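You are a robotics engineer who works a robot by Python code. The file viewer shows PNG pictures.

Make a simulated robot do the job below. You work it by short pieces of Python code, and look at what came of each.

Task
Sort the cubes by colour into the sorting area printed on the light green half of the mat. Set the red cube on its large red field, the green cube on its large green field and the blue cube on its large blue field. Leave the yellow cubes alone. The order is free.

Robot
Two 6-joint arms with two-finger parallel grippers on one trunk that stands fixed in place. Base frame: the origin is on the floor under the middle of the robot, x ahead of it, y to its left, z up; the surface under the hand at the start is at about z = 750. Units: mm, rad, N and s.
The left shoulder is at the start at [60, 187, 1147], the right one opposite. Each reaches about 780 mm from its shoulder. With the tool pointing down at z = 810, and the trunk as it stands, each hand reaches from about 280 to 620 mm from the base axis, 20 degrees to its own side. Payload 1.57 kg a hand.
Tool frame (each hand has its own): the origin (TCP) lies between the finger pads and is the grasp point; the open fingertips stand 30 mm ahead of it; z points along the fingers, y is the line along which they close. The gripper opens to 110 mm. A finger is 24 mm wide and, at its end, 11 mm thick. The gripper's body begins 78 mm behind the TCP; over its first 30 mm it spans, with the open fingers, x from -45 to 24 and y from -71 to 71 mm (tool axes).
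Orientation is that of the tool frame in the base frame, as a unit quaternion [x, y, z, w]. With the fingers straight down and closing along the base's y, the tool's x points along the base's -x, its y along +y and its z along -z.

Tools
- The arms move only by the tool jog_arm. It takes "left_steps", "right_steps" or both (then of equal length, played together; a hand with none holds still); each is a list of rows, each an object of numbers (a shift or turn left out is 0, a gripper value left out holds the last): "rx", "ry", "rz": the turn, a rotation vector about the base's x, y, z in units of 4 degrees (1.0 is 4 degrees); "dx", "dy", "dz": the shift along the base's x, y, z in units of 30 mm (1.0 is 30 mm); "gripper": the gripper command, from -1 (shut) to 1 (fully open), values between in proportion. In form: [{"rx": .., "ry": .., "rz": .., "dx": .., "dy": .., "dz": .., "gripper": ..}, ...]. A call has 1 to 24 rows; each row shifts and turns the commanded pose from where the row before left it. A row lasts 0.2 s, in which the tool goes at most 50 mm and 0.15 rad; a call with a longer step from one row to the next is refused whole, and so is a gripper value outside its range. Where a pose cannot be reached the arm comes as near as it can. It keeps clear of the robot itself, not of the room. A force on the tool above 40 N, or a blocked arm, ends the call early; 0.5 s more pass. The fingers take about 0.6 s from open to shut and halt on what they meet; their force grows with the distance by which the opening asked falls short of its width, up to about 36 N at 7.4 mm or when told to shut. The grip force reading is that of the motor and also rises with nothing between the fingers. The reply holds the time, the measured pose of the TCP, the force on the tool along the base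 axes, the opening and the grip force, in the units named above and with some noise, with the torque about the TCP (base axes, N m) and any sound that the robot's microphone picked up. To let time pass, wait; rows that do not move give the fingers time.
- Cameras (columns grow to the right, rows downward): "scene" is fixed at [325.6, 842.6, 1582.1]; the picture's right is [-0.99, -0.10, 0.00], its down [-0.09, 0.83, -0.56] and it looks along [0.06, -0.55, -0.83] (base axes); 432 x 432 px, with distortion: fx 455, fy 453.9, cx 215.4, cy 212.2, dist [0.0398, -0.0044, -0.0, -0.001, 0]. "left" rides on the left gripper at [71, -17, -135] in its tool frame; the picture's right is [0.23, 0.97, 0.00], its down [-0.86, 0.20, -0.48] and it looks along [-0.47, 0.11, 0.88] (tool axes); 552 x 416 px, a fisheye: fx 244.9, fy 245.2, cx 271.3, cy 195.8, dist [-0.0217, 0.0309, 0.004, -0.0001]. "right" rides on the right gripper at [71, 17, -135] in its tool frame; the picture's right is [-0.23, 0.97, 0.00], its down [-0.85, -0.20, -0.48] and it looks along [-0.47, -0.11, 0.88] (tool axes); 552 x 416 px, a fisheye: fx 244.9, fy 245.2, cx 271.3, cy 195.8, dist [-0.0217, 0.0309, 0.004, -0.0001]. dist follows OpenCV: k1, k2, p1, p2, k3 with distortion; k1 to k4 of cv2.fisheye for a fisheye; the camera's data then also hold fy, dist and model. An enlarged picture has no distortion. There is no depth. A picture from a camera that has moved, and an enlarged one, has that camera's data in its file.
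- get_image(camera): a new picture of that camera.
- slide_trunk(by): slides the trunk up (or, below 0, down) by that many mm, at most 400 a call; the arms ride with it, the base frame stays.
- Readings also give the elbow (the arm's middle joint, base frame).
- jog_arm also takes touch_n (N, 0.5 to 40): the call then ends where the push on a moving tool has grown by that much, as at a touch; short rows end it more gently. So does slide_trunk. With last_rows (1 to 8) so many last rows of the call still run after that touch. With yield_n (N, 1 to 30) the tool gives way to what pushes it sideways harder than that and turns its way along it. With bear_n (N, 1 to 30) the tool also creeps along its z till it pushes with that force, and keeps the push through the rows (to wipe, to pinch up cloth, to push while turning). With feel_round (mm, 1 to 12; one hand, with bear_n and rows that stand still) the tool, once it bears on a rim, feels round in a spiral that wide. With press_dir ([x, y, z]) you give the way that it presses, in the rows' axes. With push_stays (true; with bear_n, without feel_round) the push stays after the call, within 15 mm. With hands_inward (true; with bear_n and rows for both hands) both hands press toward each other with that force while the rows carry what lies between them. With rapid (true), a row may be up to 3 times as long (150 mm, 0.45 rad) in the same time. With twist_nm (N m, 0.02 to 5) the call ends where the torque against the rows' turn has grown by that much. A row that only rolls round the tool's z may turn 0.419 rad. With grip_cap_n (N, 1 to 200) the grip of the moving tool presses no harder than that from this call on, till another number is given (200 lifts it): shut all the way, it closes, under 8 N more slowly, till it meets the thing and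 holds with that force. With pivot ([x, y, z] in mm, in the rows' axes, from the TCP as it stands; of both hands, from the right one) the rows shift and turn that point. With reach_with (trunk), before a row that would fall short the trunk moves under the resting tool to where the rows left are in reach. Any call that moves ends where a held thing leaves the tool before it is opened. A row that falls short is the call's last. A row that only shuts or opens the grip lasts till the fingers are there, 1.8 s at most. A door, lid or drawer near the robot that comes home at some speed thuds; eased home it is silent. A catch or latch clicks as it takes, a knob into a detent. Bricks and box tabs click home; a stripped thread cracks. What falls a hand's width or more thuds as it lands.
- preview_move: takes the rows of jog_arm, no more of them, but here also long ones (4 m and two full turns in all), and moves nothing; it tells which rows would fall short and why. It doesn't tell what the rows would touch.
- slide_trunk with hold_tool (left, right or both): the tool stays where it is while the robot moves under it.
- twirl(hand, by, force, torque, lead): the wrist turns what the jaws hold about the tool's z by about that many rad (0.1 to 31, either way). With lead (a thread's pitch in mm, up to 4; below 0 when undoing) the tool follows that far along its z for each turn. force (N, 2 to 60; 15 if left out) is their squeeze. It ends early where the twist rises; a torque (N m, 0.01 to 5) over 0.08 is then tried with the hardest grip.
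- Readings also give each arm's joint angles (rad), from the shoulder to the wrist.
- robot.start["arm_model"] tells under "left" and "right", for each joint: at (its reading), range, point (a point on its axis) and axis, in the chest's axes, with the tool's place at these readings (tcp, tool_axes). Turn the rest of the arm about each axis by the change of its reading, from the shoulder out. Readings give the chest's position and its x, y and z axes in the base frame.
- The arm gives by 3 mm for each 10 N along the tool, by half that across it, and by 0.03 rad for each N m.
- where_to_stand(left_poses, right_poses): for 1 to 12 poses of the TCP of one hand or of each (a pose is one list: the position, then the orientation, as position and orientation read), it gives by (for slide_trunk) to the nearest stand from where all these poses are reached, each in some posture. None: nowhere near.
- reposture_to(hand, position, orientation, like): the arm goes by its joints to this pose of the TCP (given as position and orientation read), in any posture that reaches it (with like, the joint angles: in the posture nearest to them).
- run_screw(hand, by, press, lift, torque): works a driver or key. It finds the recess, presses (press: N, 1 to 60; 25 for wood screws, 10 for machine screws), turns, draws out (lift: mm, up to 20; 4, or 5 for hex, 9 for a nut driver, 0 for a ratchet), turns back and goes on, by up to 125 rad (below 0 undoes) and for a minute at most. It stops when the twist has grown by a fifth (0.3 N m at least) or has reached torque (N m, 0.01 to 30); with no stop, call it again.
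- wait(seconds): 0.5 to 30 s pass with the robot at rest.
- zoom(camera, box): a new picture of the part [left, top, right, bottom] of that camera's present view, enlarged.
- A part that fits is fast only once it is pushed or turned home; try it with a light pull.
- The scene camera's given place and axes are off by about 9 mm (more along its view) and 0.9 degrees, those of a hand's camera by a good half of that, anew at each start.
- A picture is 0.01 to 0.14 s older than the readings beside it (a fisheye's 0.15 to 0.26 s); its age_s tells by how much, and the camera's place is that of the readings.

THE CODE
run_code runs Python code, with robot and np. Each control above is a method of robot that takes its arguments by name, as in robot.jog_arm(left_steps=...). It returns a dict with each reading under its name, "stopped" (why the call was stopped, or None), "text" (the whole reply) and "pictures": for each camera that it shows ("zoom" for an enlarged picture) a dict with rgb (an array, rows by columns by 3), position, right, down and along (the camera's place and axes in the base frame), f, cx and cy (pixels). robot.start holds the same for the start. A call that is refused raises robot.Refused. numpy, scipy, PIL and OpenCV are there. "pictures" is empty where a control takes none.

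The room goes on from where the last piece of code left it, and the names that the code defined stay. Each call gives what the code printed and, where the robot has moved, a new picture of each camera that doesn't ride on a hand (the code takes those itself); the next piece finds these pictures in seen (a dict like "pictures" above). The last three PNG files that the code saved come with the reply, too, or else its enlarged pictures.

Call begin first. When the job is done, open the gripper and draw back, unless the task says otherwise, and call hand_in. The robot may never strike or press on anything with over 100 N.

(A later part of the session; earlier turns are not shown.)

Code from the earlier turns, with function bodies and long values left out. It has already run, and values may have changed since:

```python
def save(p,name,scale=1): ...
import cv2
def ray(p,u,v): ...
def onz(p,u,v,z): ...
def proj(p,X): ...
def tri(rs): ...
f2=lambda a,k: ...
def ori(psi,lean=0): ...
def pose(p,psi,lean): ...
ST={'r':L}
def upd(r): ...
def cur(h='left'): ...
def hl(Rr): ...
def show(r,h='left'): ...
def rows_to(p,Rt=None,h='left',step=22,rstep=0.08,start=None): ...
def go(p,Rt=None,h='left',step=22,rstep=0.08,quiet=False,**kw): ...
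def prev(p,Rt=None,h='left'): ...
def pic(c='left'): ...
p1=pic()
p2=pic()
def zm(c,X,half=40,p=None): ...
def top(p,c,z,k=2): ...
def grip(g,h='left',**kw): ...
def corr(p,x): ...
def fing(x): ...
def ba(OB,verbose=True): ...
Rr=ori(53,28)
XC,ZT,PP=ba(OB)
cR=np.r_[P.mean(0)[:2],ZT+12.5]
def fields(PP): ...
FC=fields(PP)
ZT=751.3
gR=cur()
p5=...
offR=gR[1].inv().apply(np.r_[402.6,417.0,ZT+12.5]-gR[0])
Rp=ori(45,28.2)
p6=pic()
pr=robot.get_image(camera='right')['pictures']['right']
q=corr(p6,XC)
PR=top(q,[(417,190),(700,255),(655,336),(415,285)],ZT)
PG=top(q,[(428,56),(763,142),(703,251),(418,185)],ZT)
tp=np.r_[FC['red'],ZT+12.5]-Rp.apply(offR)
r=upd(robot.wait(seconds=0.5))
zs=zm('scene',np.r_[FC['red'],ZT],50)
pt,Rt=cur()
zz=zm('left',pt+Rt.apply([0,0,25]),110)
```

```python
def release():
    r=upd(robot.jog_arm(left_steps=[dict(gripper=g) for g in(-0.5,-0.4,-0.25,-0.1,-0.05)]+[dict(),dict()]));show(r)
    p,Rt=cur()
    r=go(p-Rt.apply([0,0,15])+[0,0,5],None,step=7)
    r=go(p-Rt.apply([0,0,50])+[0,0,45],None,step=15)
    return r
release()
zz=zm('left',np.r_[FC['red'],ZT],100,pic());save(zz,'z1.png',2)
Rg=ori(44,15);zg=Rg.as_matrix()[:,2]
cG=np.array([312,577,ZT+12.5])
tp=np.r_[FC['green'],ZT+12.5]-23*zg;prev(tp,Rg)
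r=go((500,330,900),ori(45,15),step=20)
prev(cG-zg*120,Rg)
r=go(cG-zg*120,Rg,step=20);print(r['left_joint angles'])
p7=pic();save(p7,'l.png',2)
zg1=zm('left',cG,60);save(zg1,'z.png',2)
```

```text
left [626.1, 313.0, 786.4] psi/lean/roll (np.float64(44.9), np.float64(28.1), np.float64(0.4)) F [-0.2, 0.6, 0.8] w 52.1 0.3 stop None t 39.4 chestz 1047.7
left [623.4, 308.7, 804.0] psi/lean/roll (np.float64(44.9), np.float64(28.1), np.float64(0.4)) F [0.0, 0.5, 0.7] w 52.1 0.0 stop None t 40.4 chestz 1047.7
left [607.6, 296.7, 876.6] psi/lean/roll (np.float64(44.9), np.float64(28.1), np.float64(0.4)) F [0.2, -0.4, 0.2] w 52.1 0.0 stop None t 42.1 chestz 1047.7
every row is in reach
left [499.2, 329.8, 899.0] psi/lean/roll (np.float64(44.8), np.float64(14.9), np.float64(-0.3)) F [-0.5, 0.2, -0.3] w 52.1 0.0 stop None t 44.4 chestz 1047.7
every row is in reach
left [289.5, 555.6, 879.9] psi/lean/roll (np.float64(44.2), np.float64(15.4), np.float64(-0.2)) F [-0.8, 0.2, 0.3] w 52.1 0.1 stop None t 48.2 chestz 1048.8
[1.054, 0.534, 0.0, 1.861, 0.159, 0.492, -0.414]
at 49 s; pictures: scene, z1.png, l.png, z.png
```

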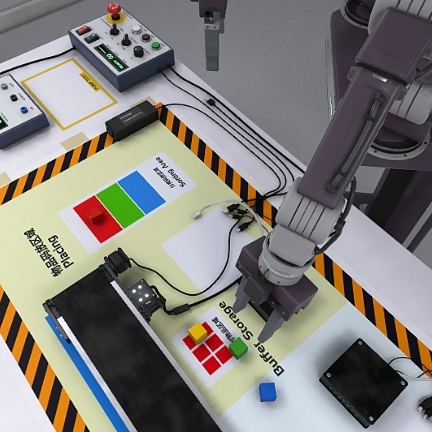

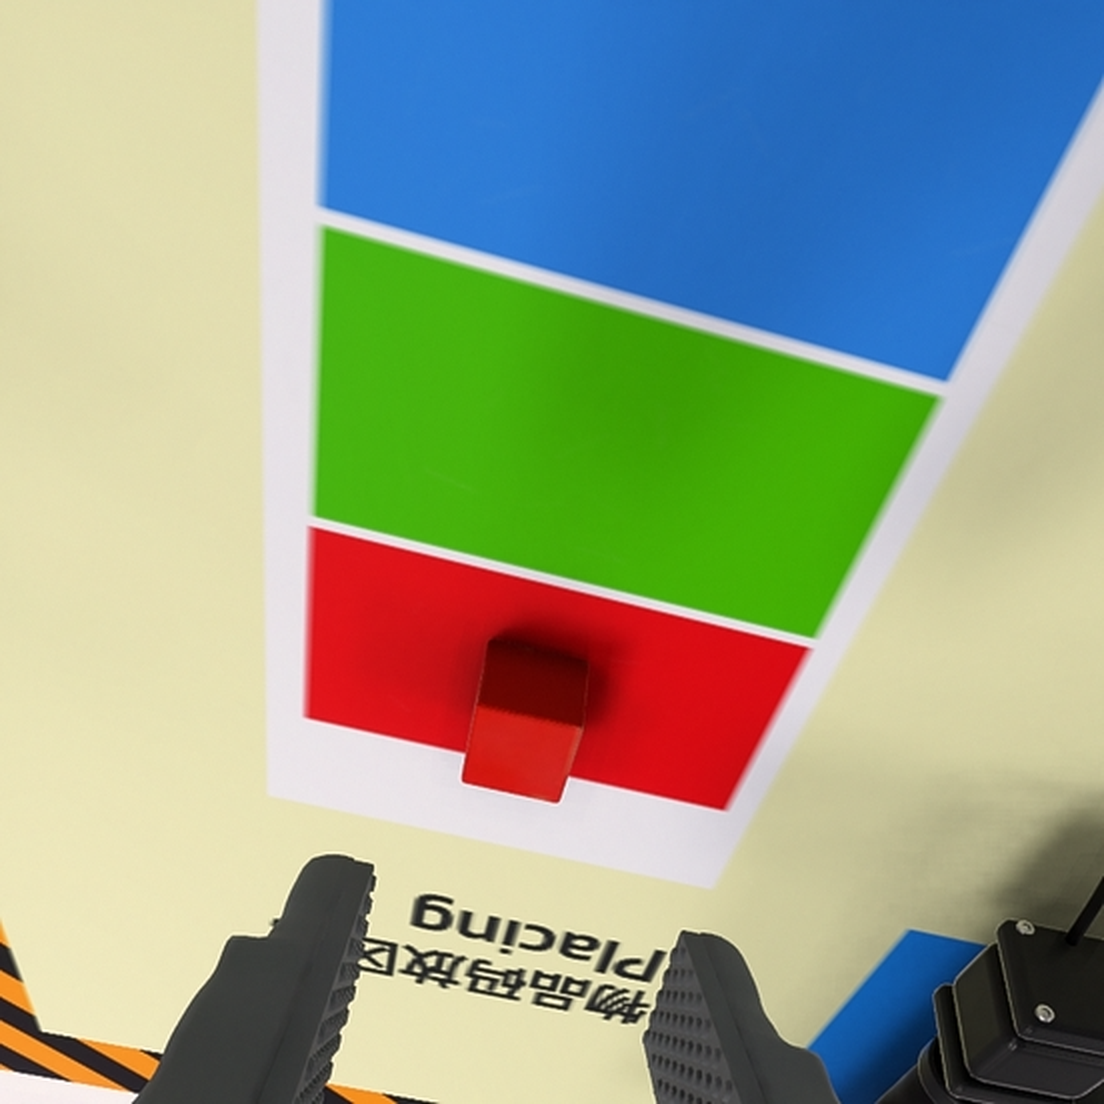

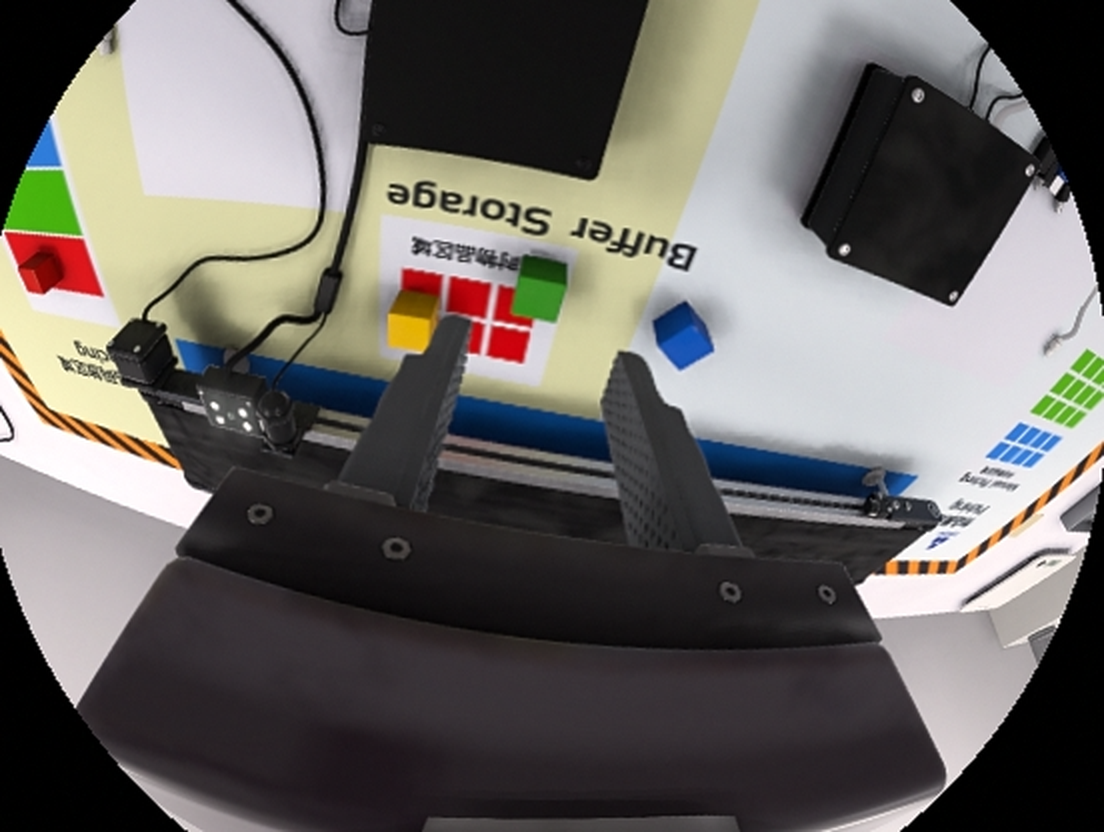

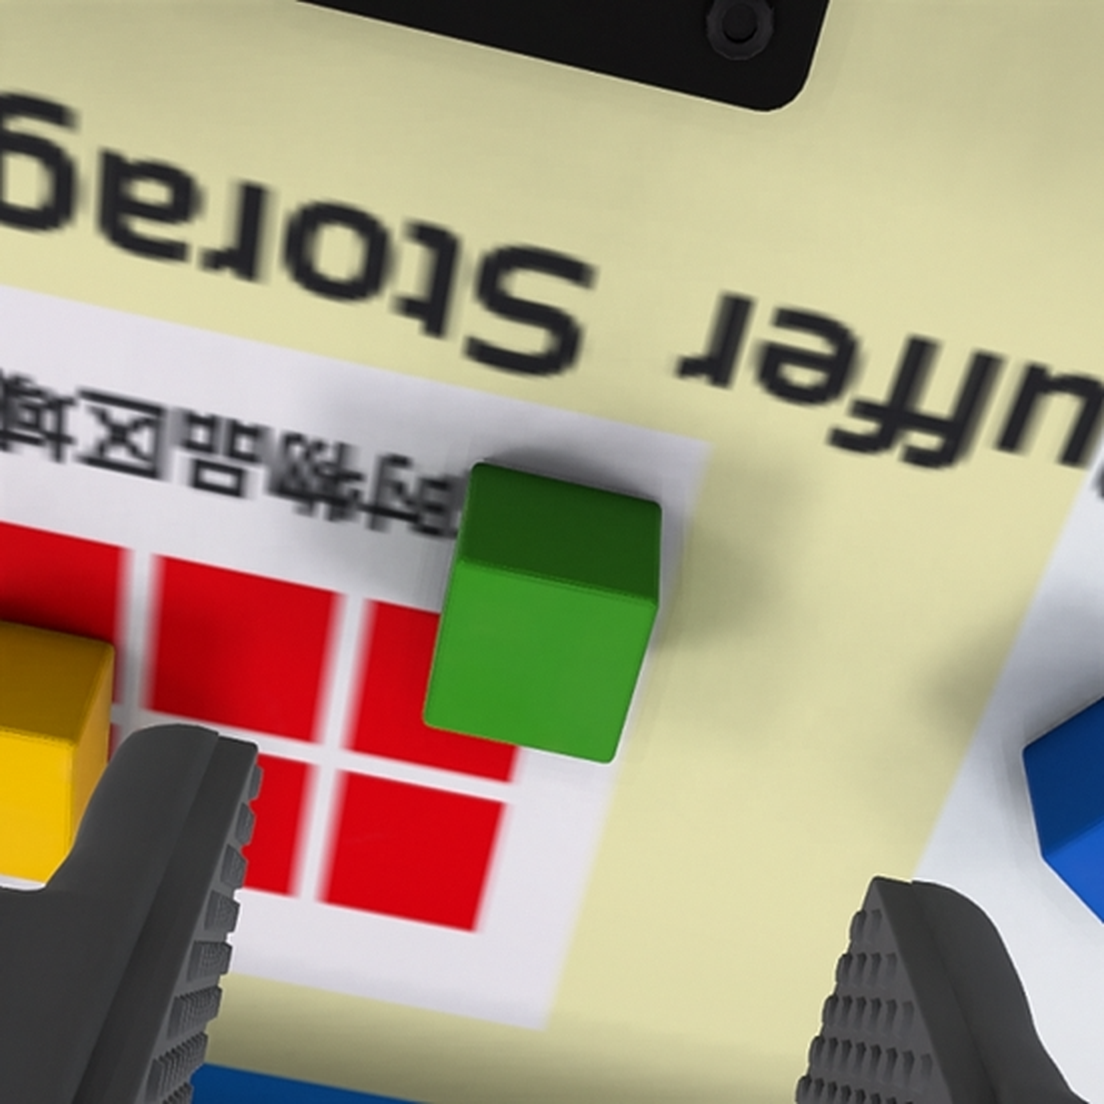

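```python
P=top(corr(zg1,XC),[(457,560),(658,603),(611,765),(422,724)],ZT+25)
print('box corner',tri([ray(corr(p7,XC),*f2((597,179),2)),ray(corr(p2,XC),*f2((857,343),2)),ray(corr(p5,XC),*f2((888,364),2))]))
cG=np.r_[P.mean(0)[:2],ZT+12.5]
E=np.roll(P,-1,0)-P;ang=np.mean(np.degrees(np.arctan2(E[:,1],E[:,0]))%90);print(ang)
Rg=ori(ang,15);zg=Rg.as_matrix()[:,2]
tg=cG-23*zg;print(tg, 'lowest corner', tg[2]-30*np.cos(np.radians(15))-12*np.sin(np.radians(15)))
r=go(tg-zg*40,Rg,step=12)
r=go(tg-zg*12,Rg,step=5,touch_n=3)
zg2=zm('left',cG,70,pic());save(zg2,'z.png',2)
zs=zm('scene',cG,40);save(zs,'zs.png',2)
```

```text
[311.1 574.6 776.3] [24.1 24.1 24.2 23.7] [45.2 44.9 44.4 44.6]
box corner (array([251.41765432, 528.15587908, 788.68878929]), [0.8, 0.9, 0.3])
44.78000756923006
[306.88001286 570.37981694 786.016294  ] lowest corner 753.9326906747463
left [300.9, 564.0, 825.0] psi/lean/roll (np.float64(44.7), np.float64(14.7), np.float64(0.2)) F [-0.1, -0.1, 0.3] w 52.1 0.0 stop None t 50.2 chestz 1048.8
left [304.5, 567.5, 798.6] psi/lean/roll (np.float64(44.7), np.float64(14.8), np.float64(0.1)) F [-0.6, -0.1, -1.0] w 52.1 0.0 stop None t 52.1 chestz 1048.8
at 53 s; pictures: scene, z.png, zs.png
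```

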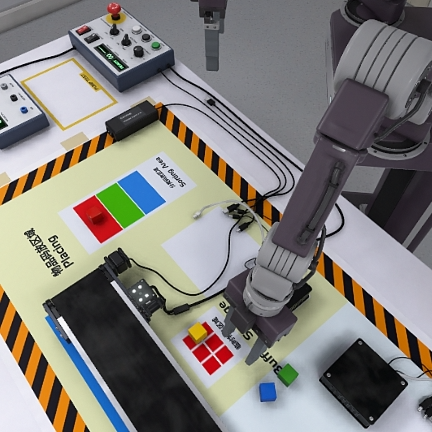

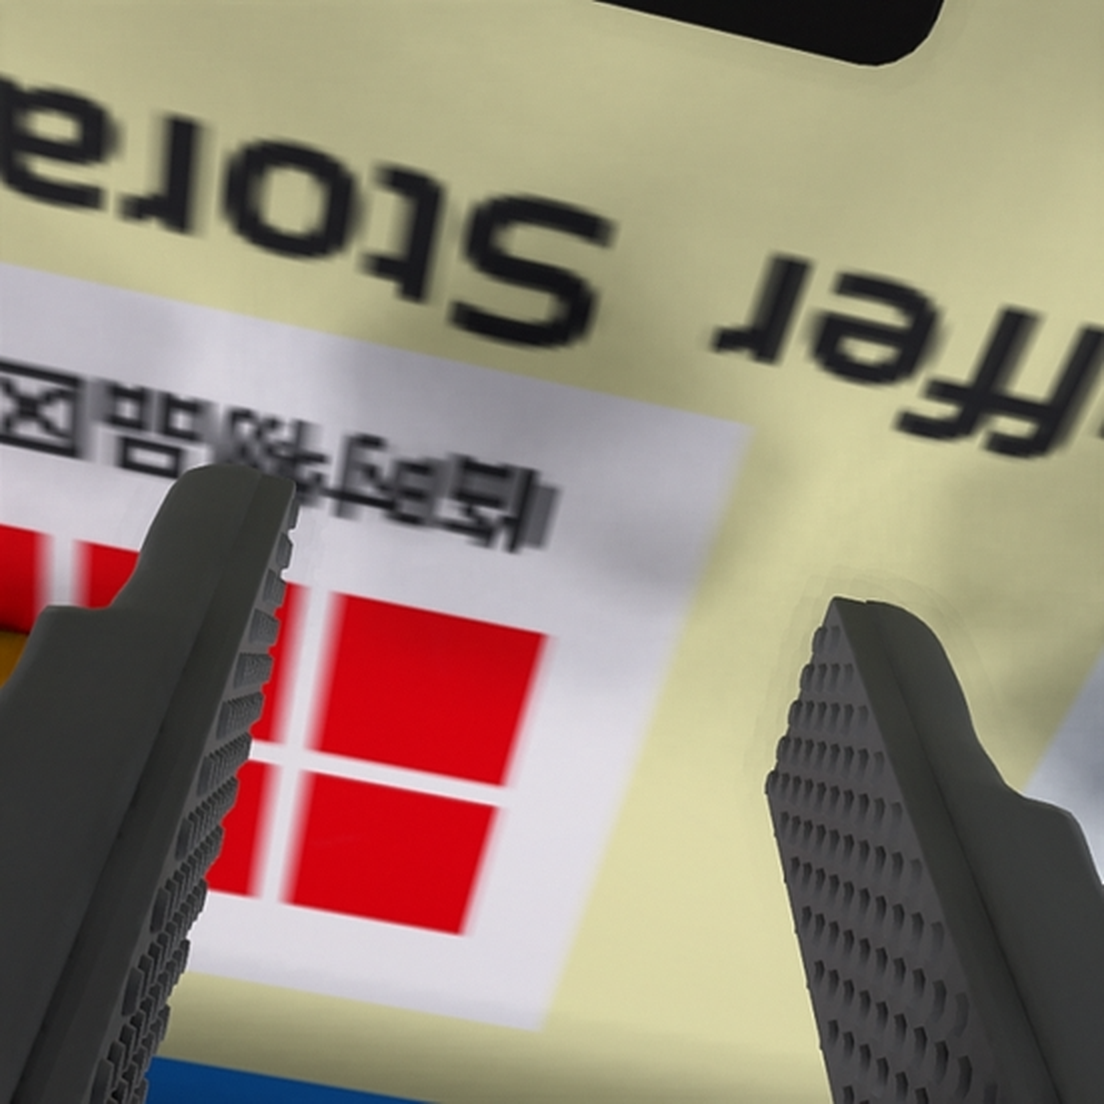

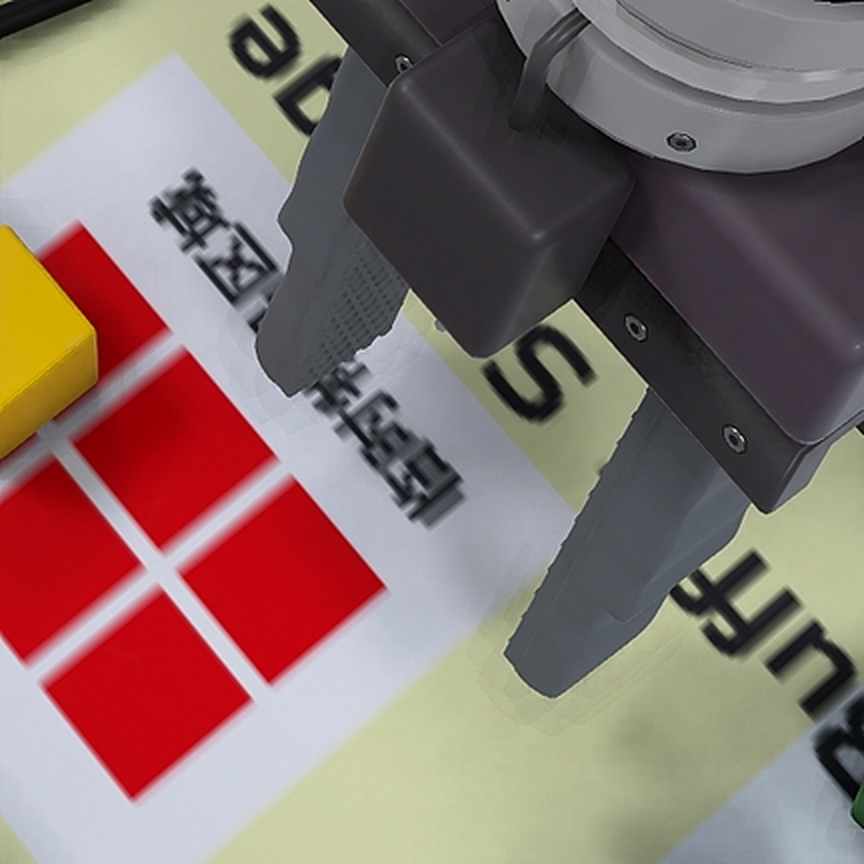

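```python
print(ST['r']['text'][-600:])
r=go(tg-zg*100,Rg,step=12)
p8=pic();save(p8,'l.png',2)
zs=robot.zoom(camera='scene',box=[170,280,330,432])['pictures']['zoom'];save(zs,'zs.png',2)
r=upd(robot.wait(seconds=2));show(r)
S2=robot.get_image(camera='scene')['pictures']['scene'];save(S2,'s.png',2.5)
```

```text
ngles: [1.033, 0.784, 0.0, 1.784, 0.195, 0.325, -0.429]
left_elbow: [175.0, 380.6, 1225.6]
right_position: [406.6, 28.1, 1003.9]
right_orientation: [-0.001, 1.0, -0.001, -0.001]
right_wrist_force: [-0.5, 0.2, 0.1]
right_mean force: [-0.28, -0.18, 0.25]
right_ft_torque: [0.01, -0.03, 0.01]
right_grip_width: 109.9
right_finger_force: 0.0
right_joint angles: [-0.553, 0.459, 0.0, 1.412, 0.0, 1.272, 0.553]
right_elbow: [194.3, -103.2, 1291.4]
trunk travel left (down, up): [-577.0, 413.0]
chest position: [1.7, 1.1, 1048.8]
chest axes: [[1.0, 0.0, -0.0009], [0.0, 1.0, -0.0017], [0.0009, 0.0017, 1.0]]
left [288.2, 553.1, 882.1] psi/lean/roll (np.float64(44.7), np.float64(15.4), np.float64(-0.1)) F [0.4, 0.8, 0.3] w 52.1 0.0 stop None t 54.7 chestz 1048.8
left [288.3, 553.3, 881.9] psi/lean/roll (np.float64(44.7), np.float64(15.4), np.float64(-0.1)) F [-0.1, -0.6, 0.1] w 52.1 0.0 stop None t 57.2 chestz 1048.8
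at 57 s; pictures: scene, l.png, zs.png, s.png
```

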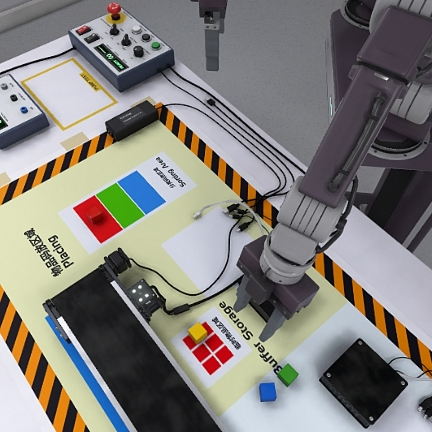

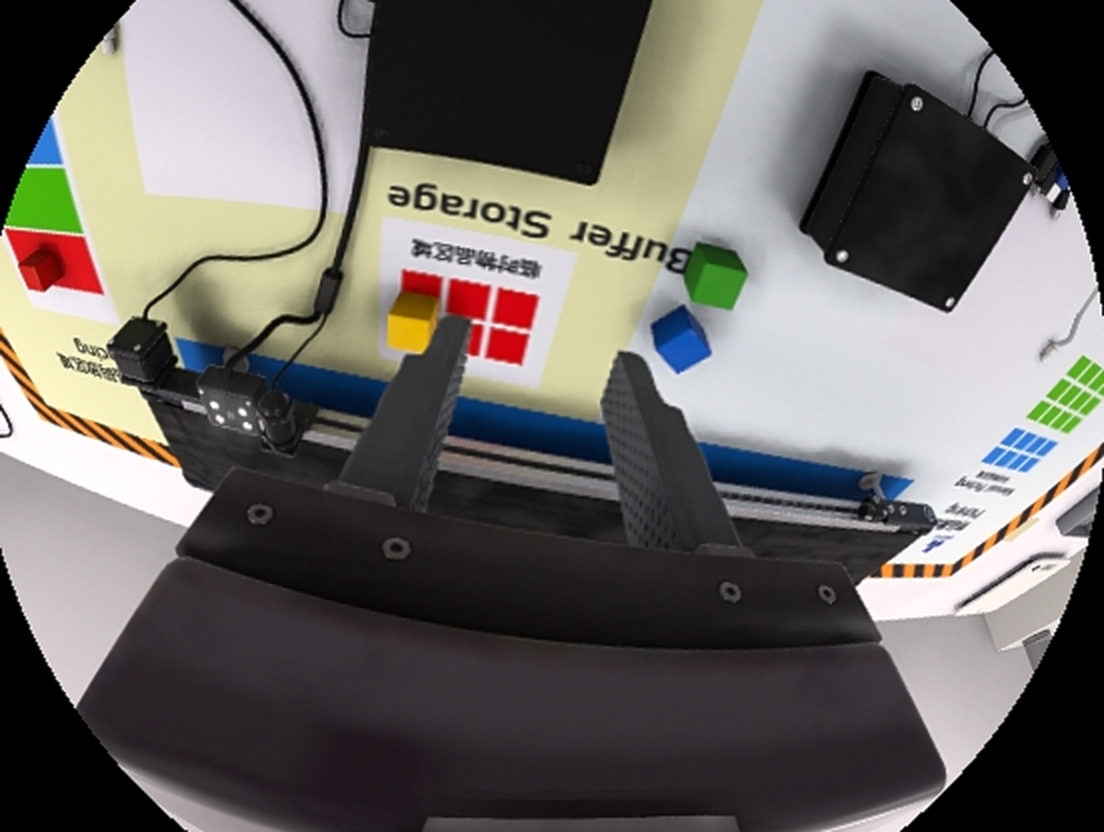

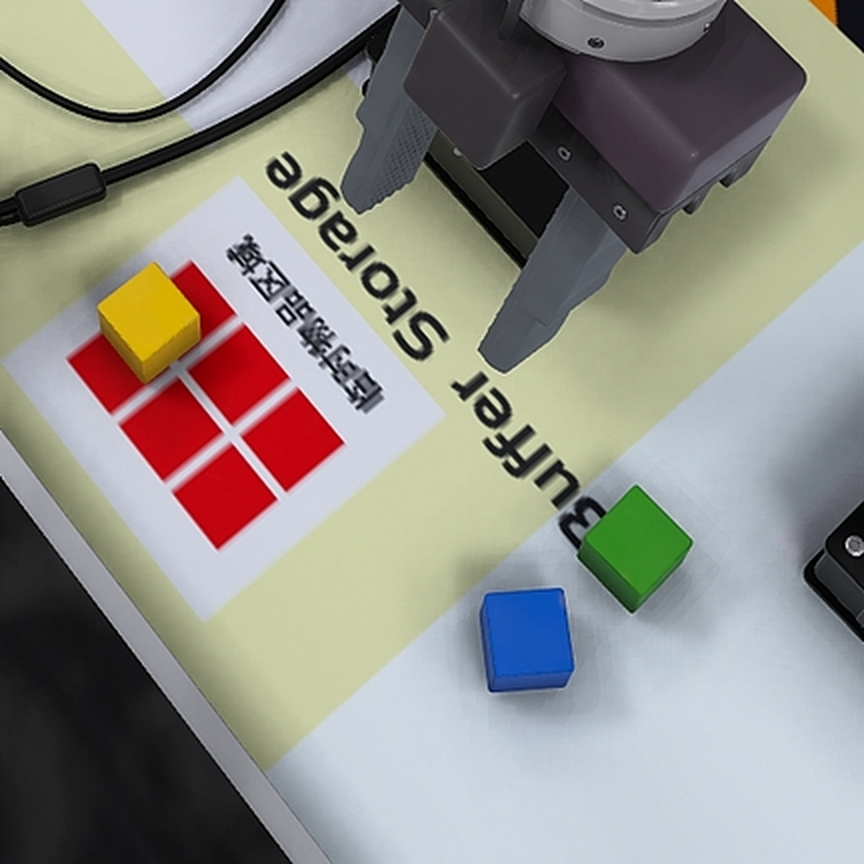

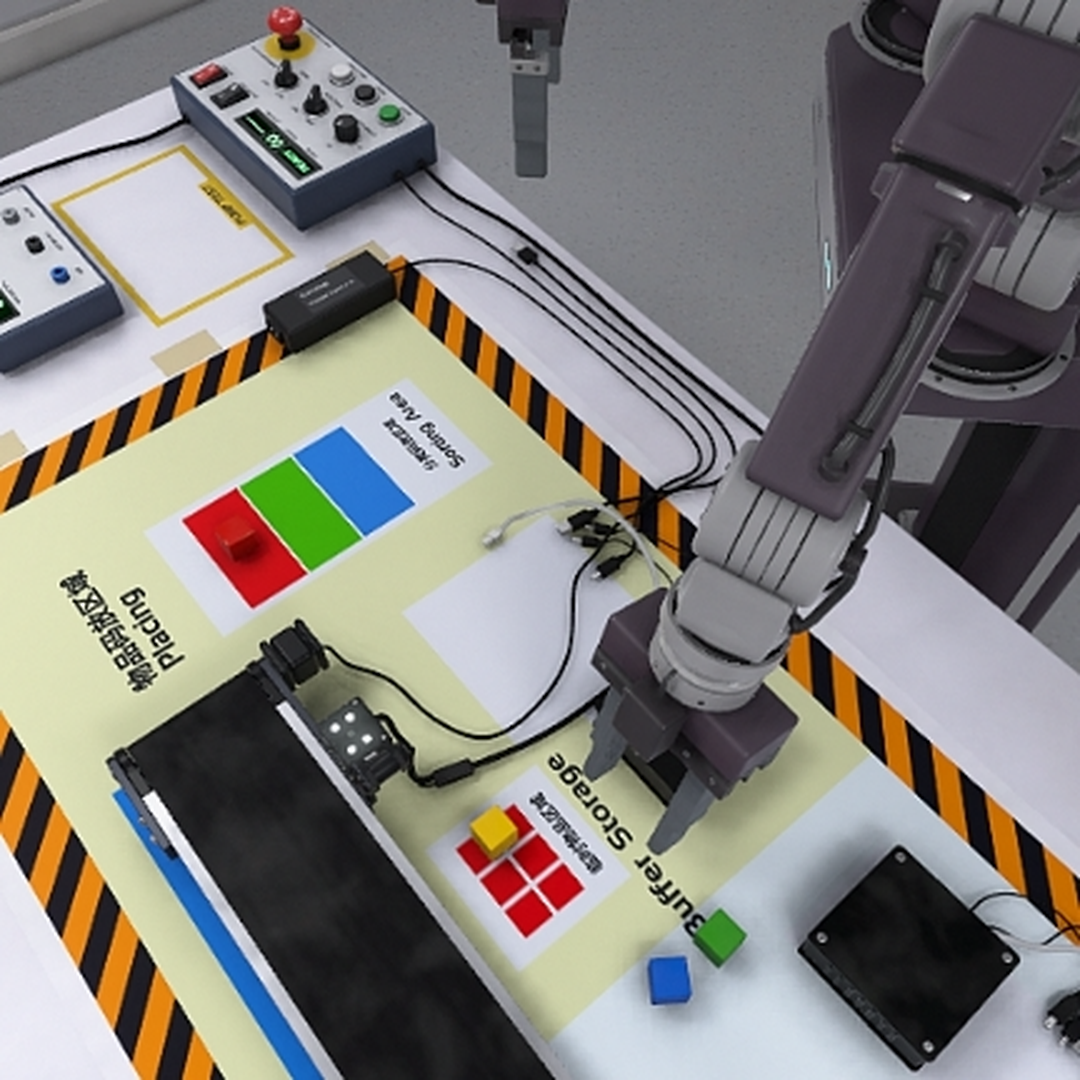

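```python
cG=onz(corr(p8,XC),*f2((716,276),2),ZT+12.5);print(cG)
prev(cG-zg*100,Rg)
r=go(cG-zg*100,Rg,step=18);print(r['left_joint angles'])
p9=pic();save(p9,'l.png',2)
zg1=zm('left',cG+[12,12,5],60);save(zg1,'z.png',2)
```

```text
[223.73498458 612.29700702 763.8       ]
every row is in reach
left [206.4, 595.0, 861.3] psi/lean/roll (np.float64(44.8), np.float64(15.0), np.float64(0.0)) F [-0.2, -0.6, 0.0] w 52.1 0.0 stop None t 59.6 chestz 1048.8
[1.299, 0.59, 0.0, 1.854, 0.281, 0.482, -0.75]
at 60 s; pictures: scene, l.png, z.png
```

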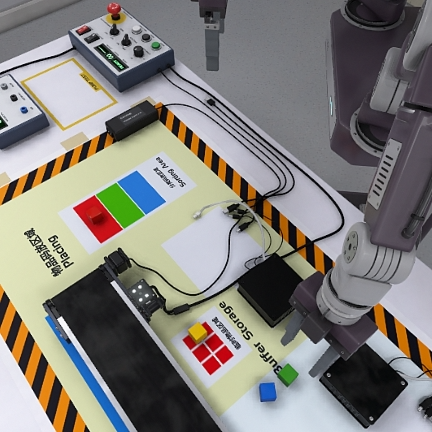

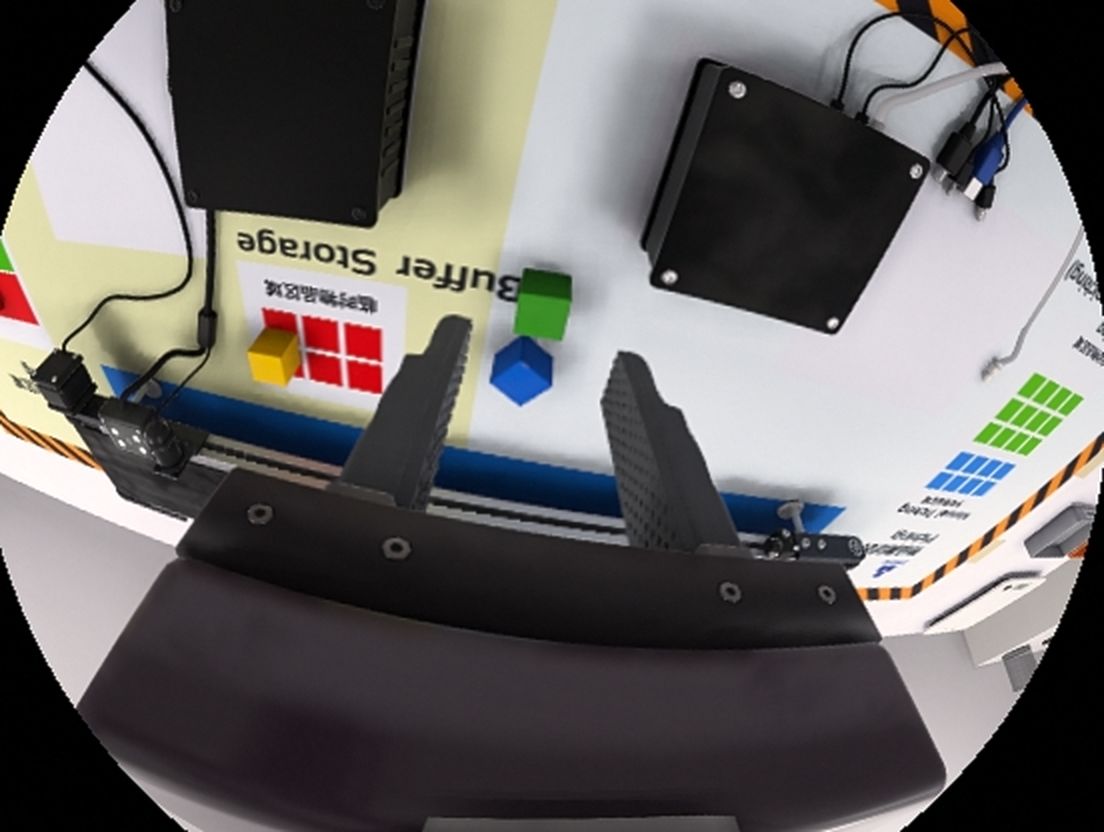

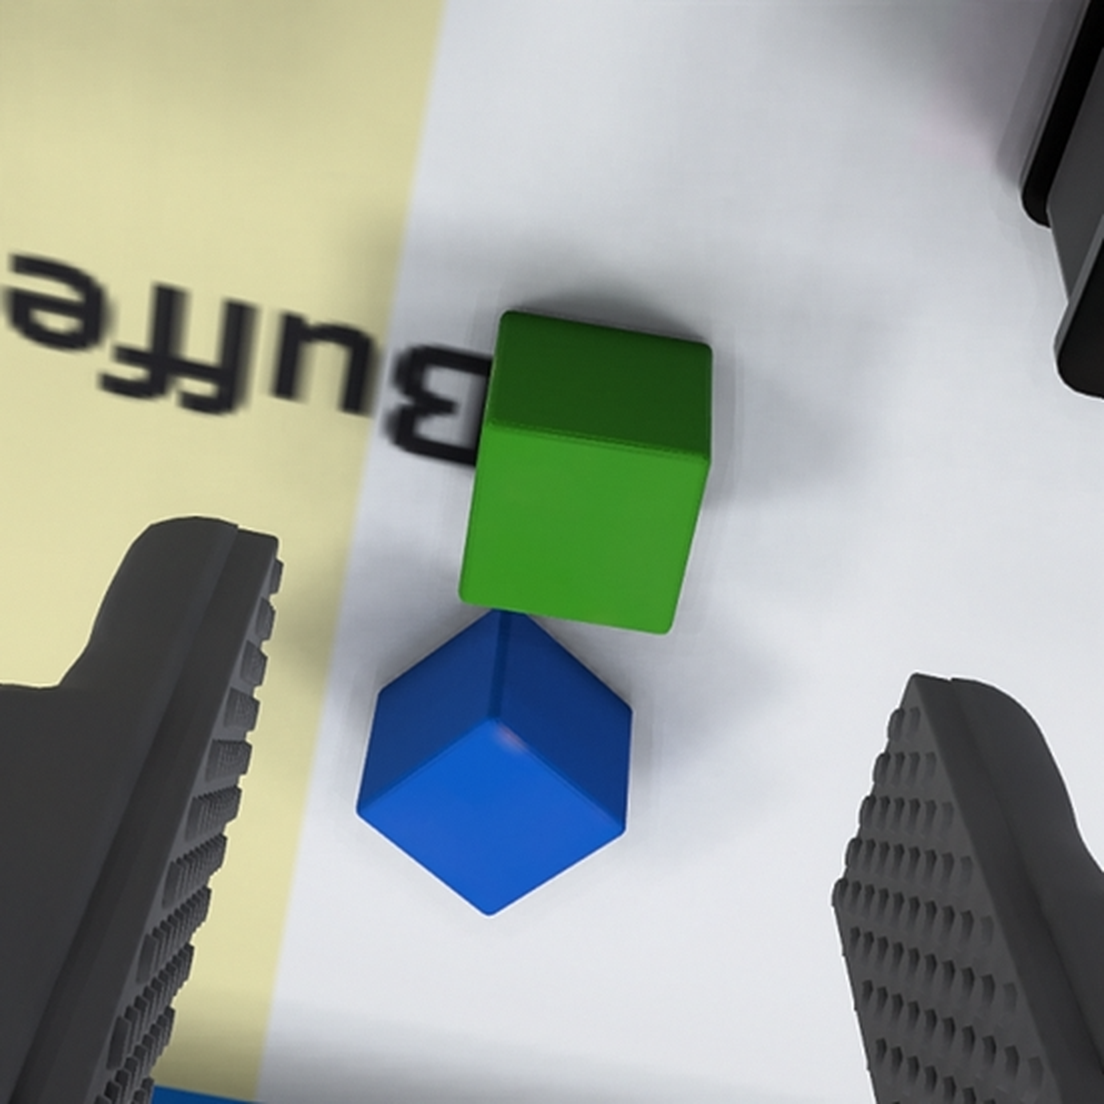

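```python
P=top(corr(zg1,XC),[(485,421),(711,459),(670,636),(457,602)],ZT+25)
PB=top(corr(zg1,XC),[(496,717),(628,832),(489,918),(354,811)],ZT+25)
print('box2 corner',tri([ray(corr(p9,XC),*f2((669,277),2)),ray(corr(p8,XC),*f2((842,256),2)),ray(corr(p1,XC),*f2((783,247),2))]))
cG=np.r_[P.mean(0)[:2],ZT+12.5]
E=np.roll(P,-1,0)-P;ang=np.mean(np.degrees(np.arctan2(E[:,1],E[:,0]))%90);print(ang)
Rg=ori(ang,15);zg=Rg.as_matrix()[:,2]
tg=cG-23*zg;print(tg)
r=go(tg-zg*40,Rg,step=12)
zg2=zm('left',cG,70,pic());save(zg2,'z0.png',2)
def blob(p,col):
    hsv=cv2.cvtColor(p['rgb'],cv2.COLOR_RGB2HSV)
    lo,hi={'green':(40,80),'blue':(100,125)}[col]
    m=((hsv[...,0]>lo)&(hsv[...,0]<hi)&(hsv[...,1]>140)&(hsv[...,2]>25)).astype(np.uint8)
    n,lab,st,ce=cv2.connectedComponentsWithStats(m)
    return [(onz(corr(p,XC),*ce[i],ZT+13),st[i,4]) for i in range(1,n) if st[i,4]>2000]
b=blob(zg2,'green');print(b)
if b and np.linalg.norm(b[0][0][:2]-cG[:2])<5:
    r=go(tg-zg*10,Rg,step=5,touch_n=3)
zg3=zm('left',cG,70,pic());save(zg3,'z.png',2);print(blob(zg3,'green'))
zs=zm('scene',cG,40);save(zs,'zs.png',2)
```

```text
[223.3 611.9 776.3] [24.2 24.  24.5 24.1] [48.3 48.7 48.5 48.1]
[256.1 642.8 776.3] [23.9 24.  24.3 24.2] [9.2 9.7 9.6 8.9]
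box2 corner (array([160.4455693 , 610.860194  , 791.95429374]), [0.5, 0.4, 0.8])
48.40711292785539
[219.30391522 607.47686503 786.016294  ]
left [211.7, 598.3, 822.6] psi/lean/roll (np.float64(48.5), np.float64(14.9), np.float64(0.2)) F [0.4, 0.6, 0.7] w 52.1 0.0 stop None t 61.3 chestz 1048.8
[(array([223.47548545, 612.38681254, 764.3       ]), np.int32(15017))]
left [217.1, 605.4, 795.6] psi/lean/roll (np.float64(48.4), np.float64(15.2), np.float64(-0.1)) F [0.5, 0.6, 0.2] w 52.1 0.0 stop None t 63.6 chestz 1048.8
[(array([224.11660569, 612.74321225, 764.3       ]), np.int32(20127))]
at 64 s; pictures: scene, z0.png, z.png, zs.png
```

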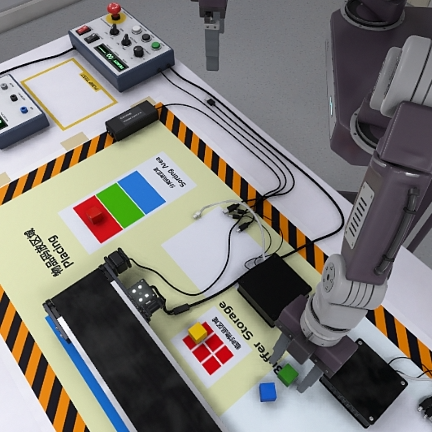

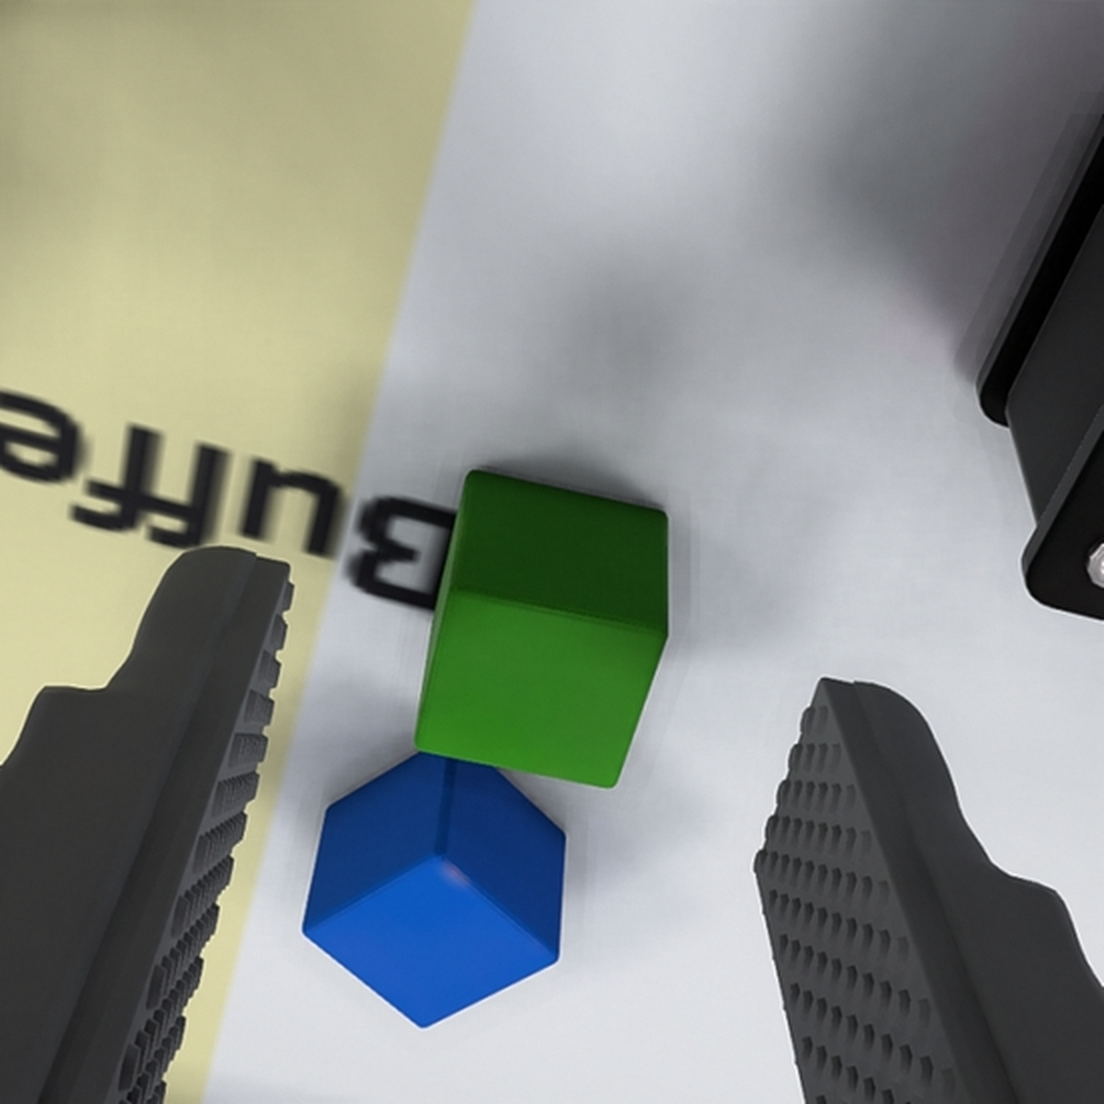

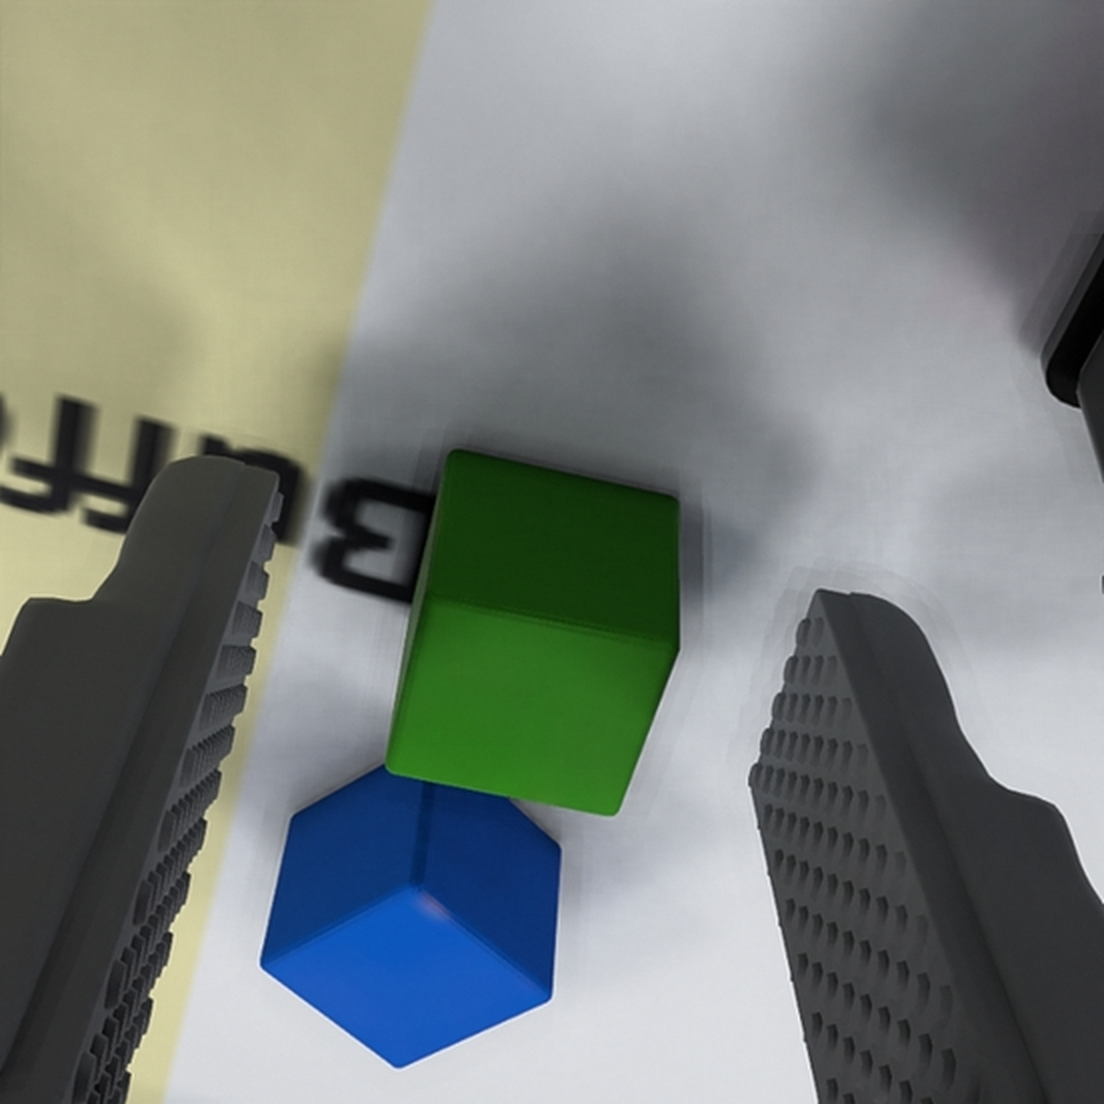

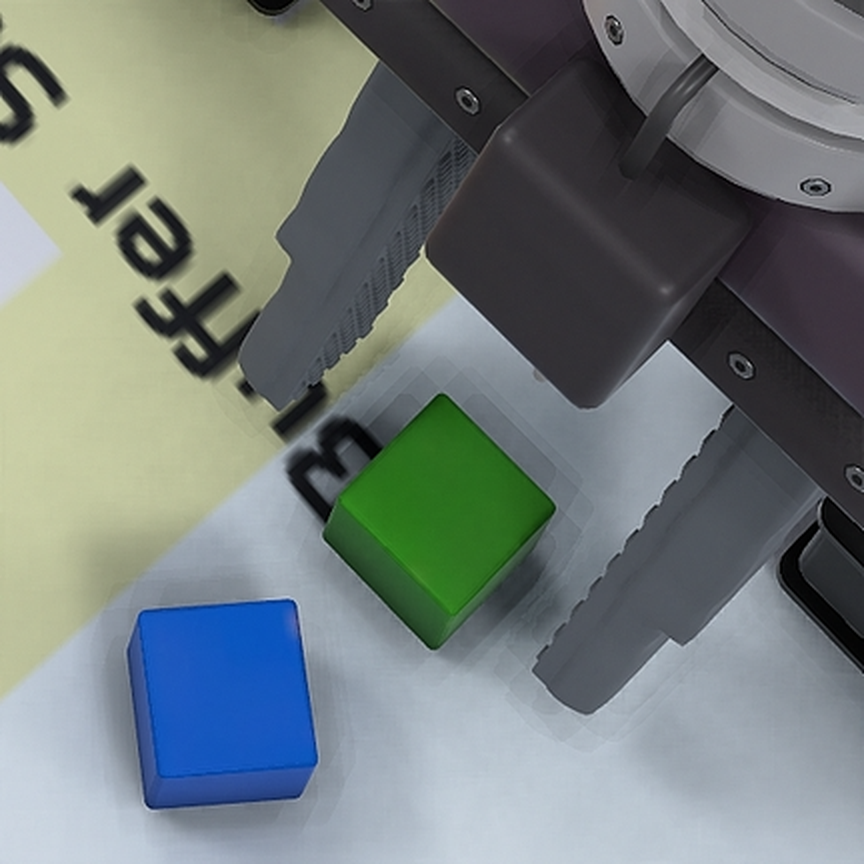

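```python
r=go(tg+[0.5,0.3,0],Rg,step=2.5,touch_n=3)
r=grip(-1,grip_cap_n=18)
r=upd(robot.wait(seconds=0.5));show(r)
gG=cur()
zs=zm('scene',cG,40);save(zs,'zs.png',2)
if 20<r['left_grip_width']<28:
    r=go(gG[0]+[-1,-1,15],None,step=5)
    r=go(gG[0]+[0,0,100],None,step=15)
    pt,Rt=cur();zz=zm('left',pt+Rt.apply([0,0,25]),70,pic());save(zz,'z.png',2)
```

```text
left [220.9, 607.8, 786.2] psi/lean/roll (np.float64(48.4), np.float64(15.2), np.float64(-0.1)) F [0.0, -0.5, 0.6] w 52.1 0.0 stop None t 65.6 chestz 1048.8
left [221.3, 607.7, 786.6] psi/lean/roll (np.float64(48.4), np.float64(14.8), np.float64(-0.4)) F [-0.8, -0.1, 0.3] w 24.2 16.7 stop None t 68.0 chestz 1048.8
left [221.3, 607.7, 786.6] psi/lean/roll (np.float64(48.4), np.float64(14.8), np.float64(-0.4)) F [0.6, 0.0, 0.6] w 24.2 15.8 stop None t 68.5 chestz 1048.8
left [218.6, 605.1, 799.3] psi/lean/roll (np.float64(48.4), np.float64(14.9), np.float64(-0.3)) F [-0.4, 0.0, 0.1] w 24.2 16.7 stop None t 69.7 chestz 1048.8
left [221.4, 608.6, 890.0] psi/lean/roll (np.float64(48.5), np.float64(14.9), np.float64(-0.3)) F [-0.2, 1.1, 0.7] w 24.2 16.9 stop None t 71.4 chestz 1048.8
at 72 s; pictures: scene, zs.png, z.png
```

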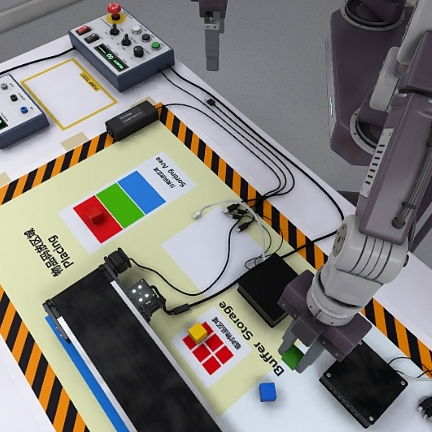

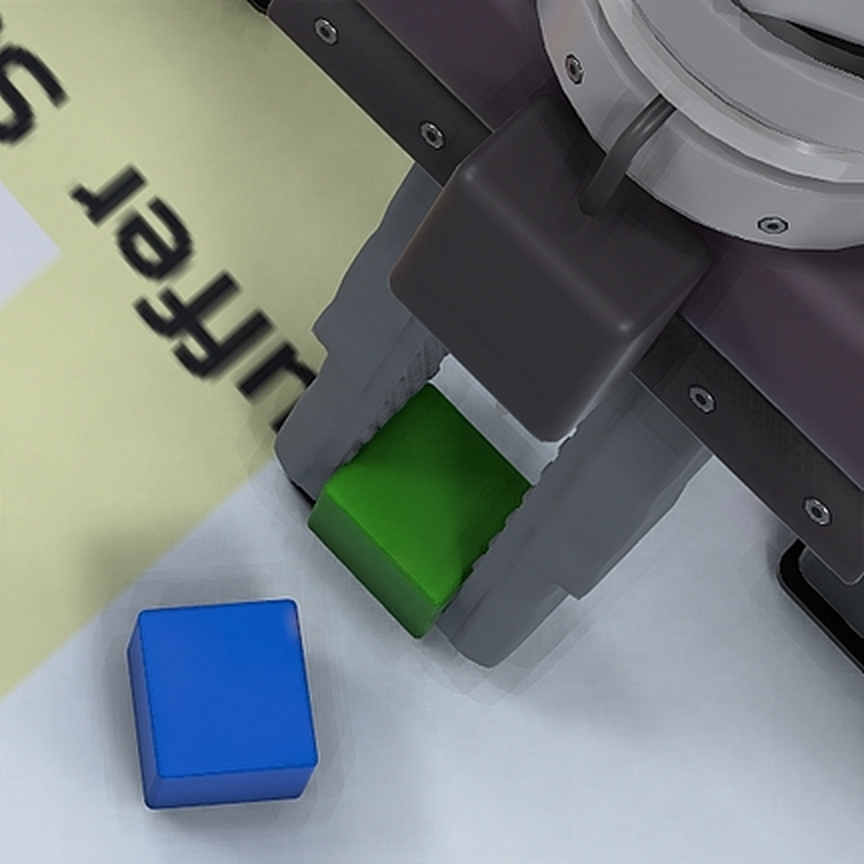

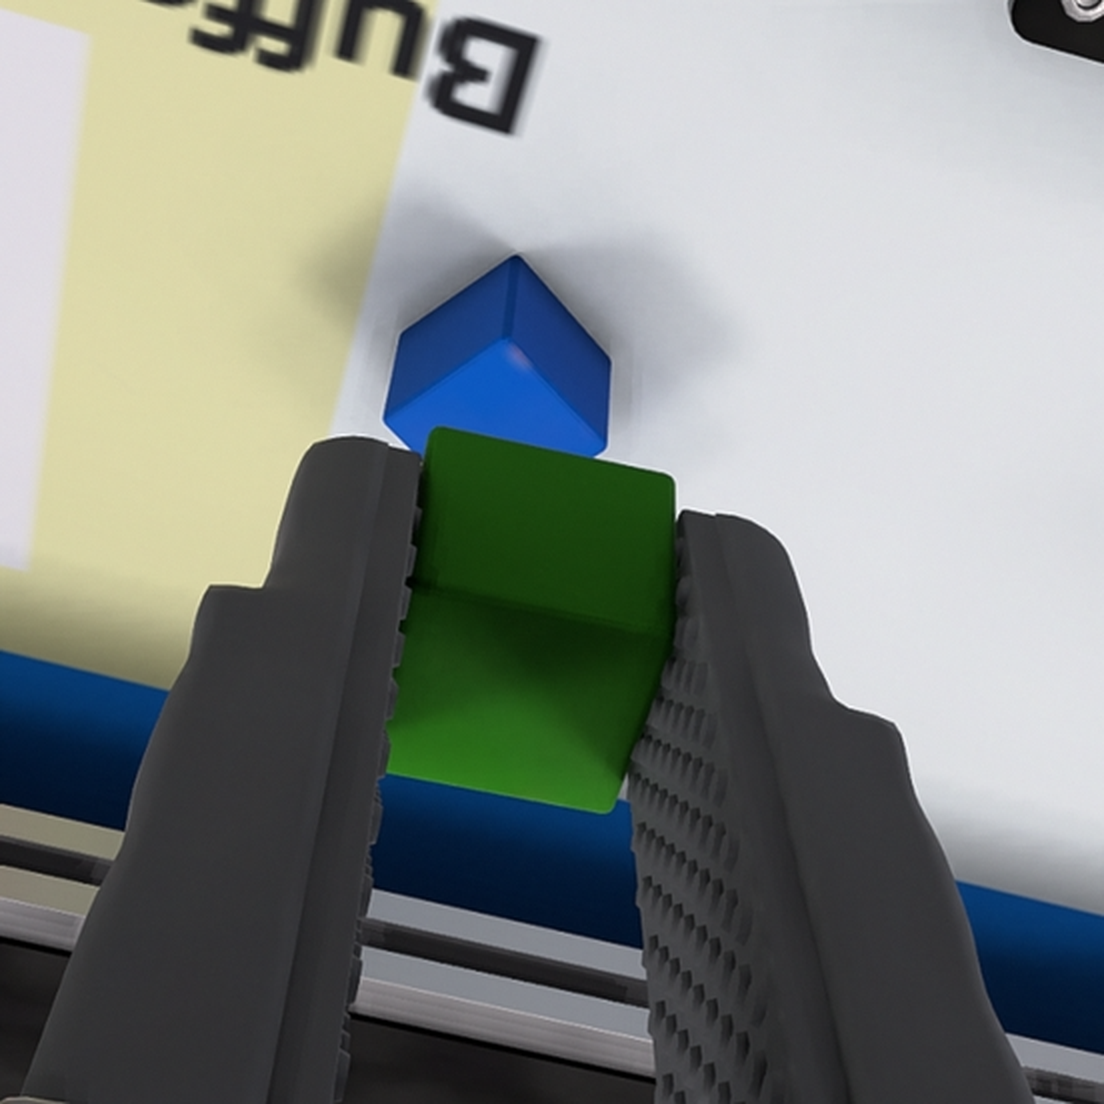

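```python
offG=gG[1].inv().apply(cG-gG[0]);offG[1]=0;print(offG)
Rp=ori(45,14.9)
tp=np.r_[FC['green'],ZT+12.5]-Rp.apply(offG);print(tp)
prev((400,460,890),Rp)
r=go((400,460,890),Rp,step=16)
if not r['stopped']:
    prev(tp+[-10,-5,80],Rp)
    r=go(tp+[-10,-5,80],Rp,step=16)
if not r['stopped']:
    r=go(tp+[0,0,40],Rp,step=10);print(r['left_joint angles'])
p10=pic();save(p10,'l.png',2)
zs=zm('scene',np.r_[FC['green'],ZT],50);save(zs,'zs.png',2)
```

```text
[ 1.52122095  0.         23.17351993]
[589.14849802 277.6361442  786.58549113]
every row is in reach
left [402.8, 460.1, 889.4] psi/lean/roll (np.float64(45.0), np.float64(15.1), np.float64(0.1)) F [-0.4, 0.3, 0.2] w 24.2 16.4 stop None t 75.5 chestz 1048.8
every row is in reach
left [577.4, 271.5, 866.2] psi/lean/roll (np.float64(45.0), np.float64(15.1), np.float64(0.2)) F [0.9, -0.4, 0.2] w 24.2 16.2 stop None t 79.6 chestz 1047.7
left [590.6, 277.6, 826.7] psi/lean/roll (np.float64(44.9), np.float64(14.5), np.float64(-0.3)) F [0.0, 0.6, -0.4] w 24.2 15.9 stop None t 81.2 chestz 1047.7
[0.096, 1.002, 0.0, 1.154, -0.223, 0.796, 0.831]
at 82 s; pictures: scene, l.png, zs.png
```

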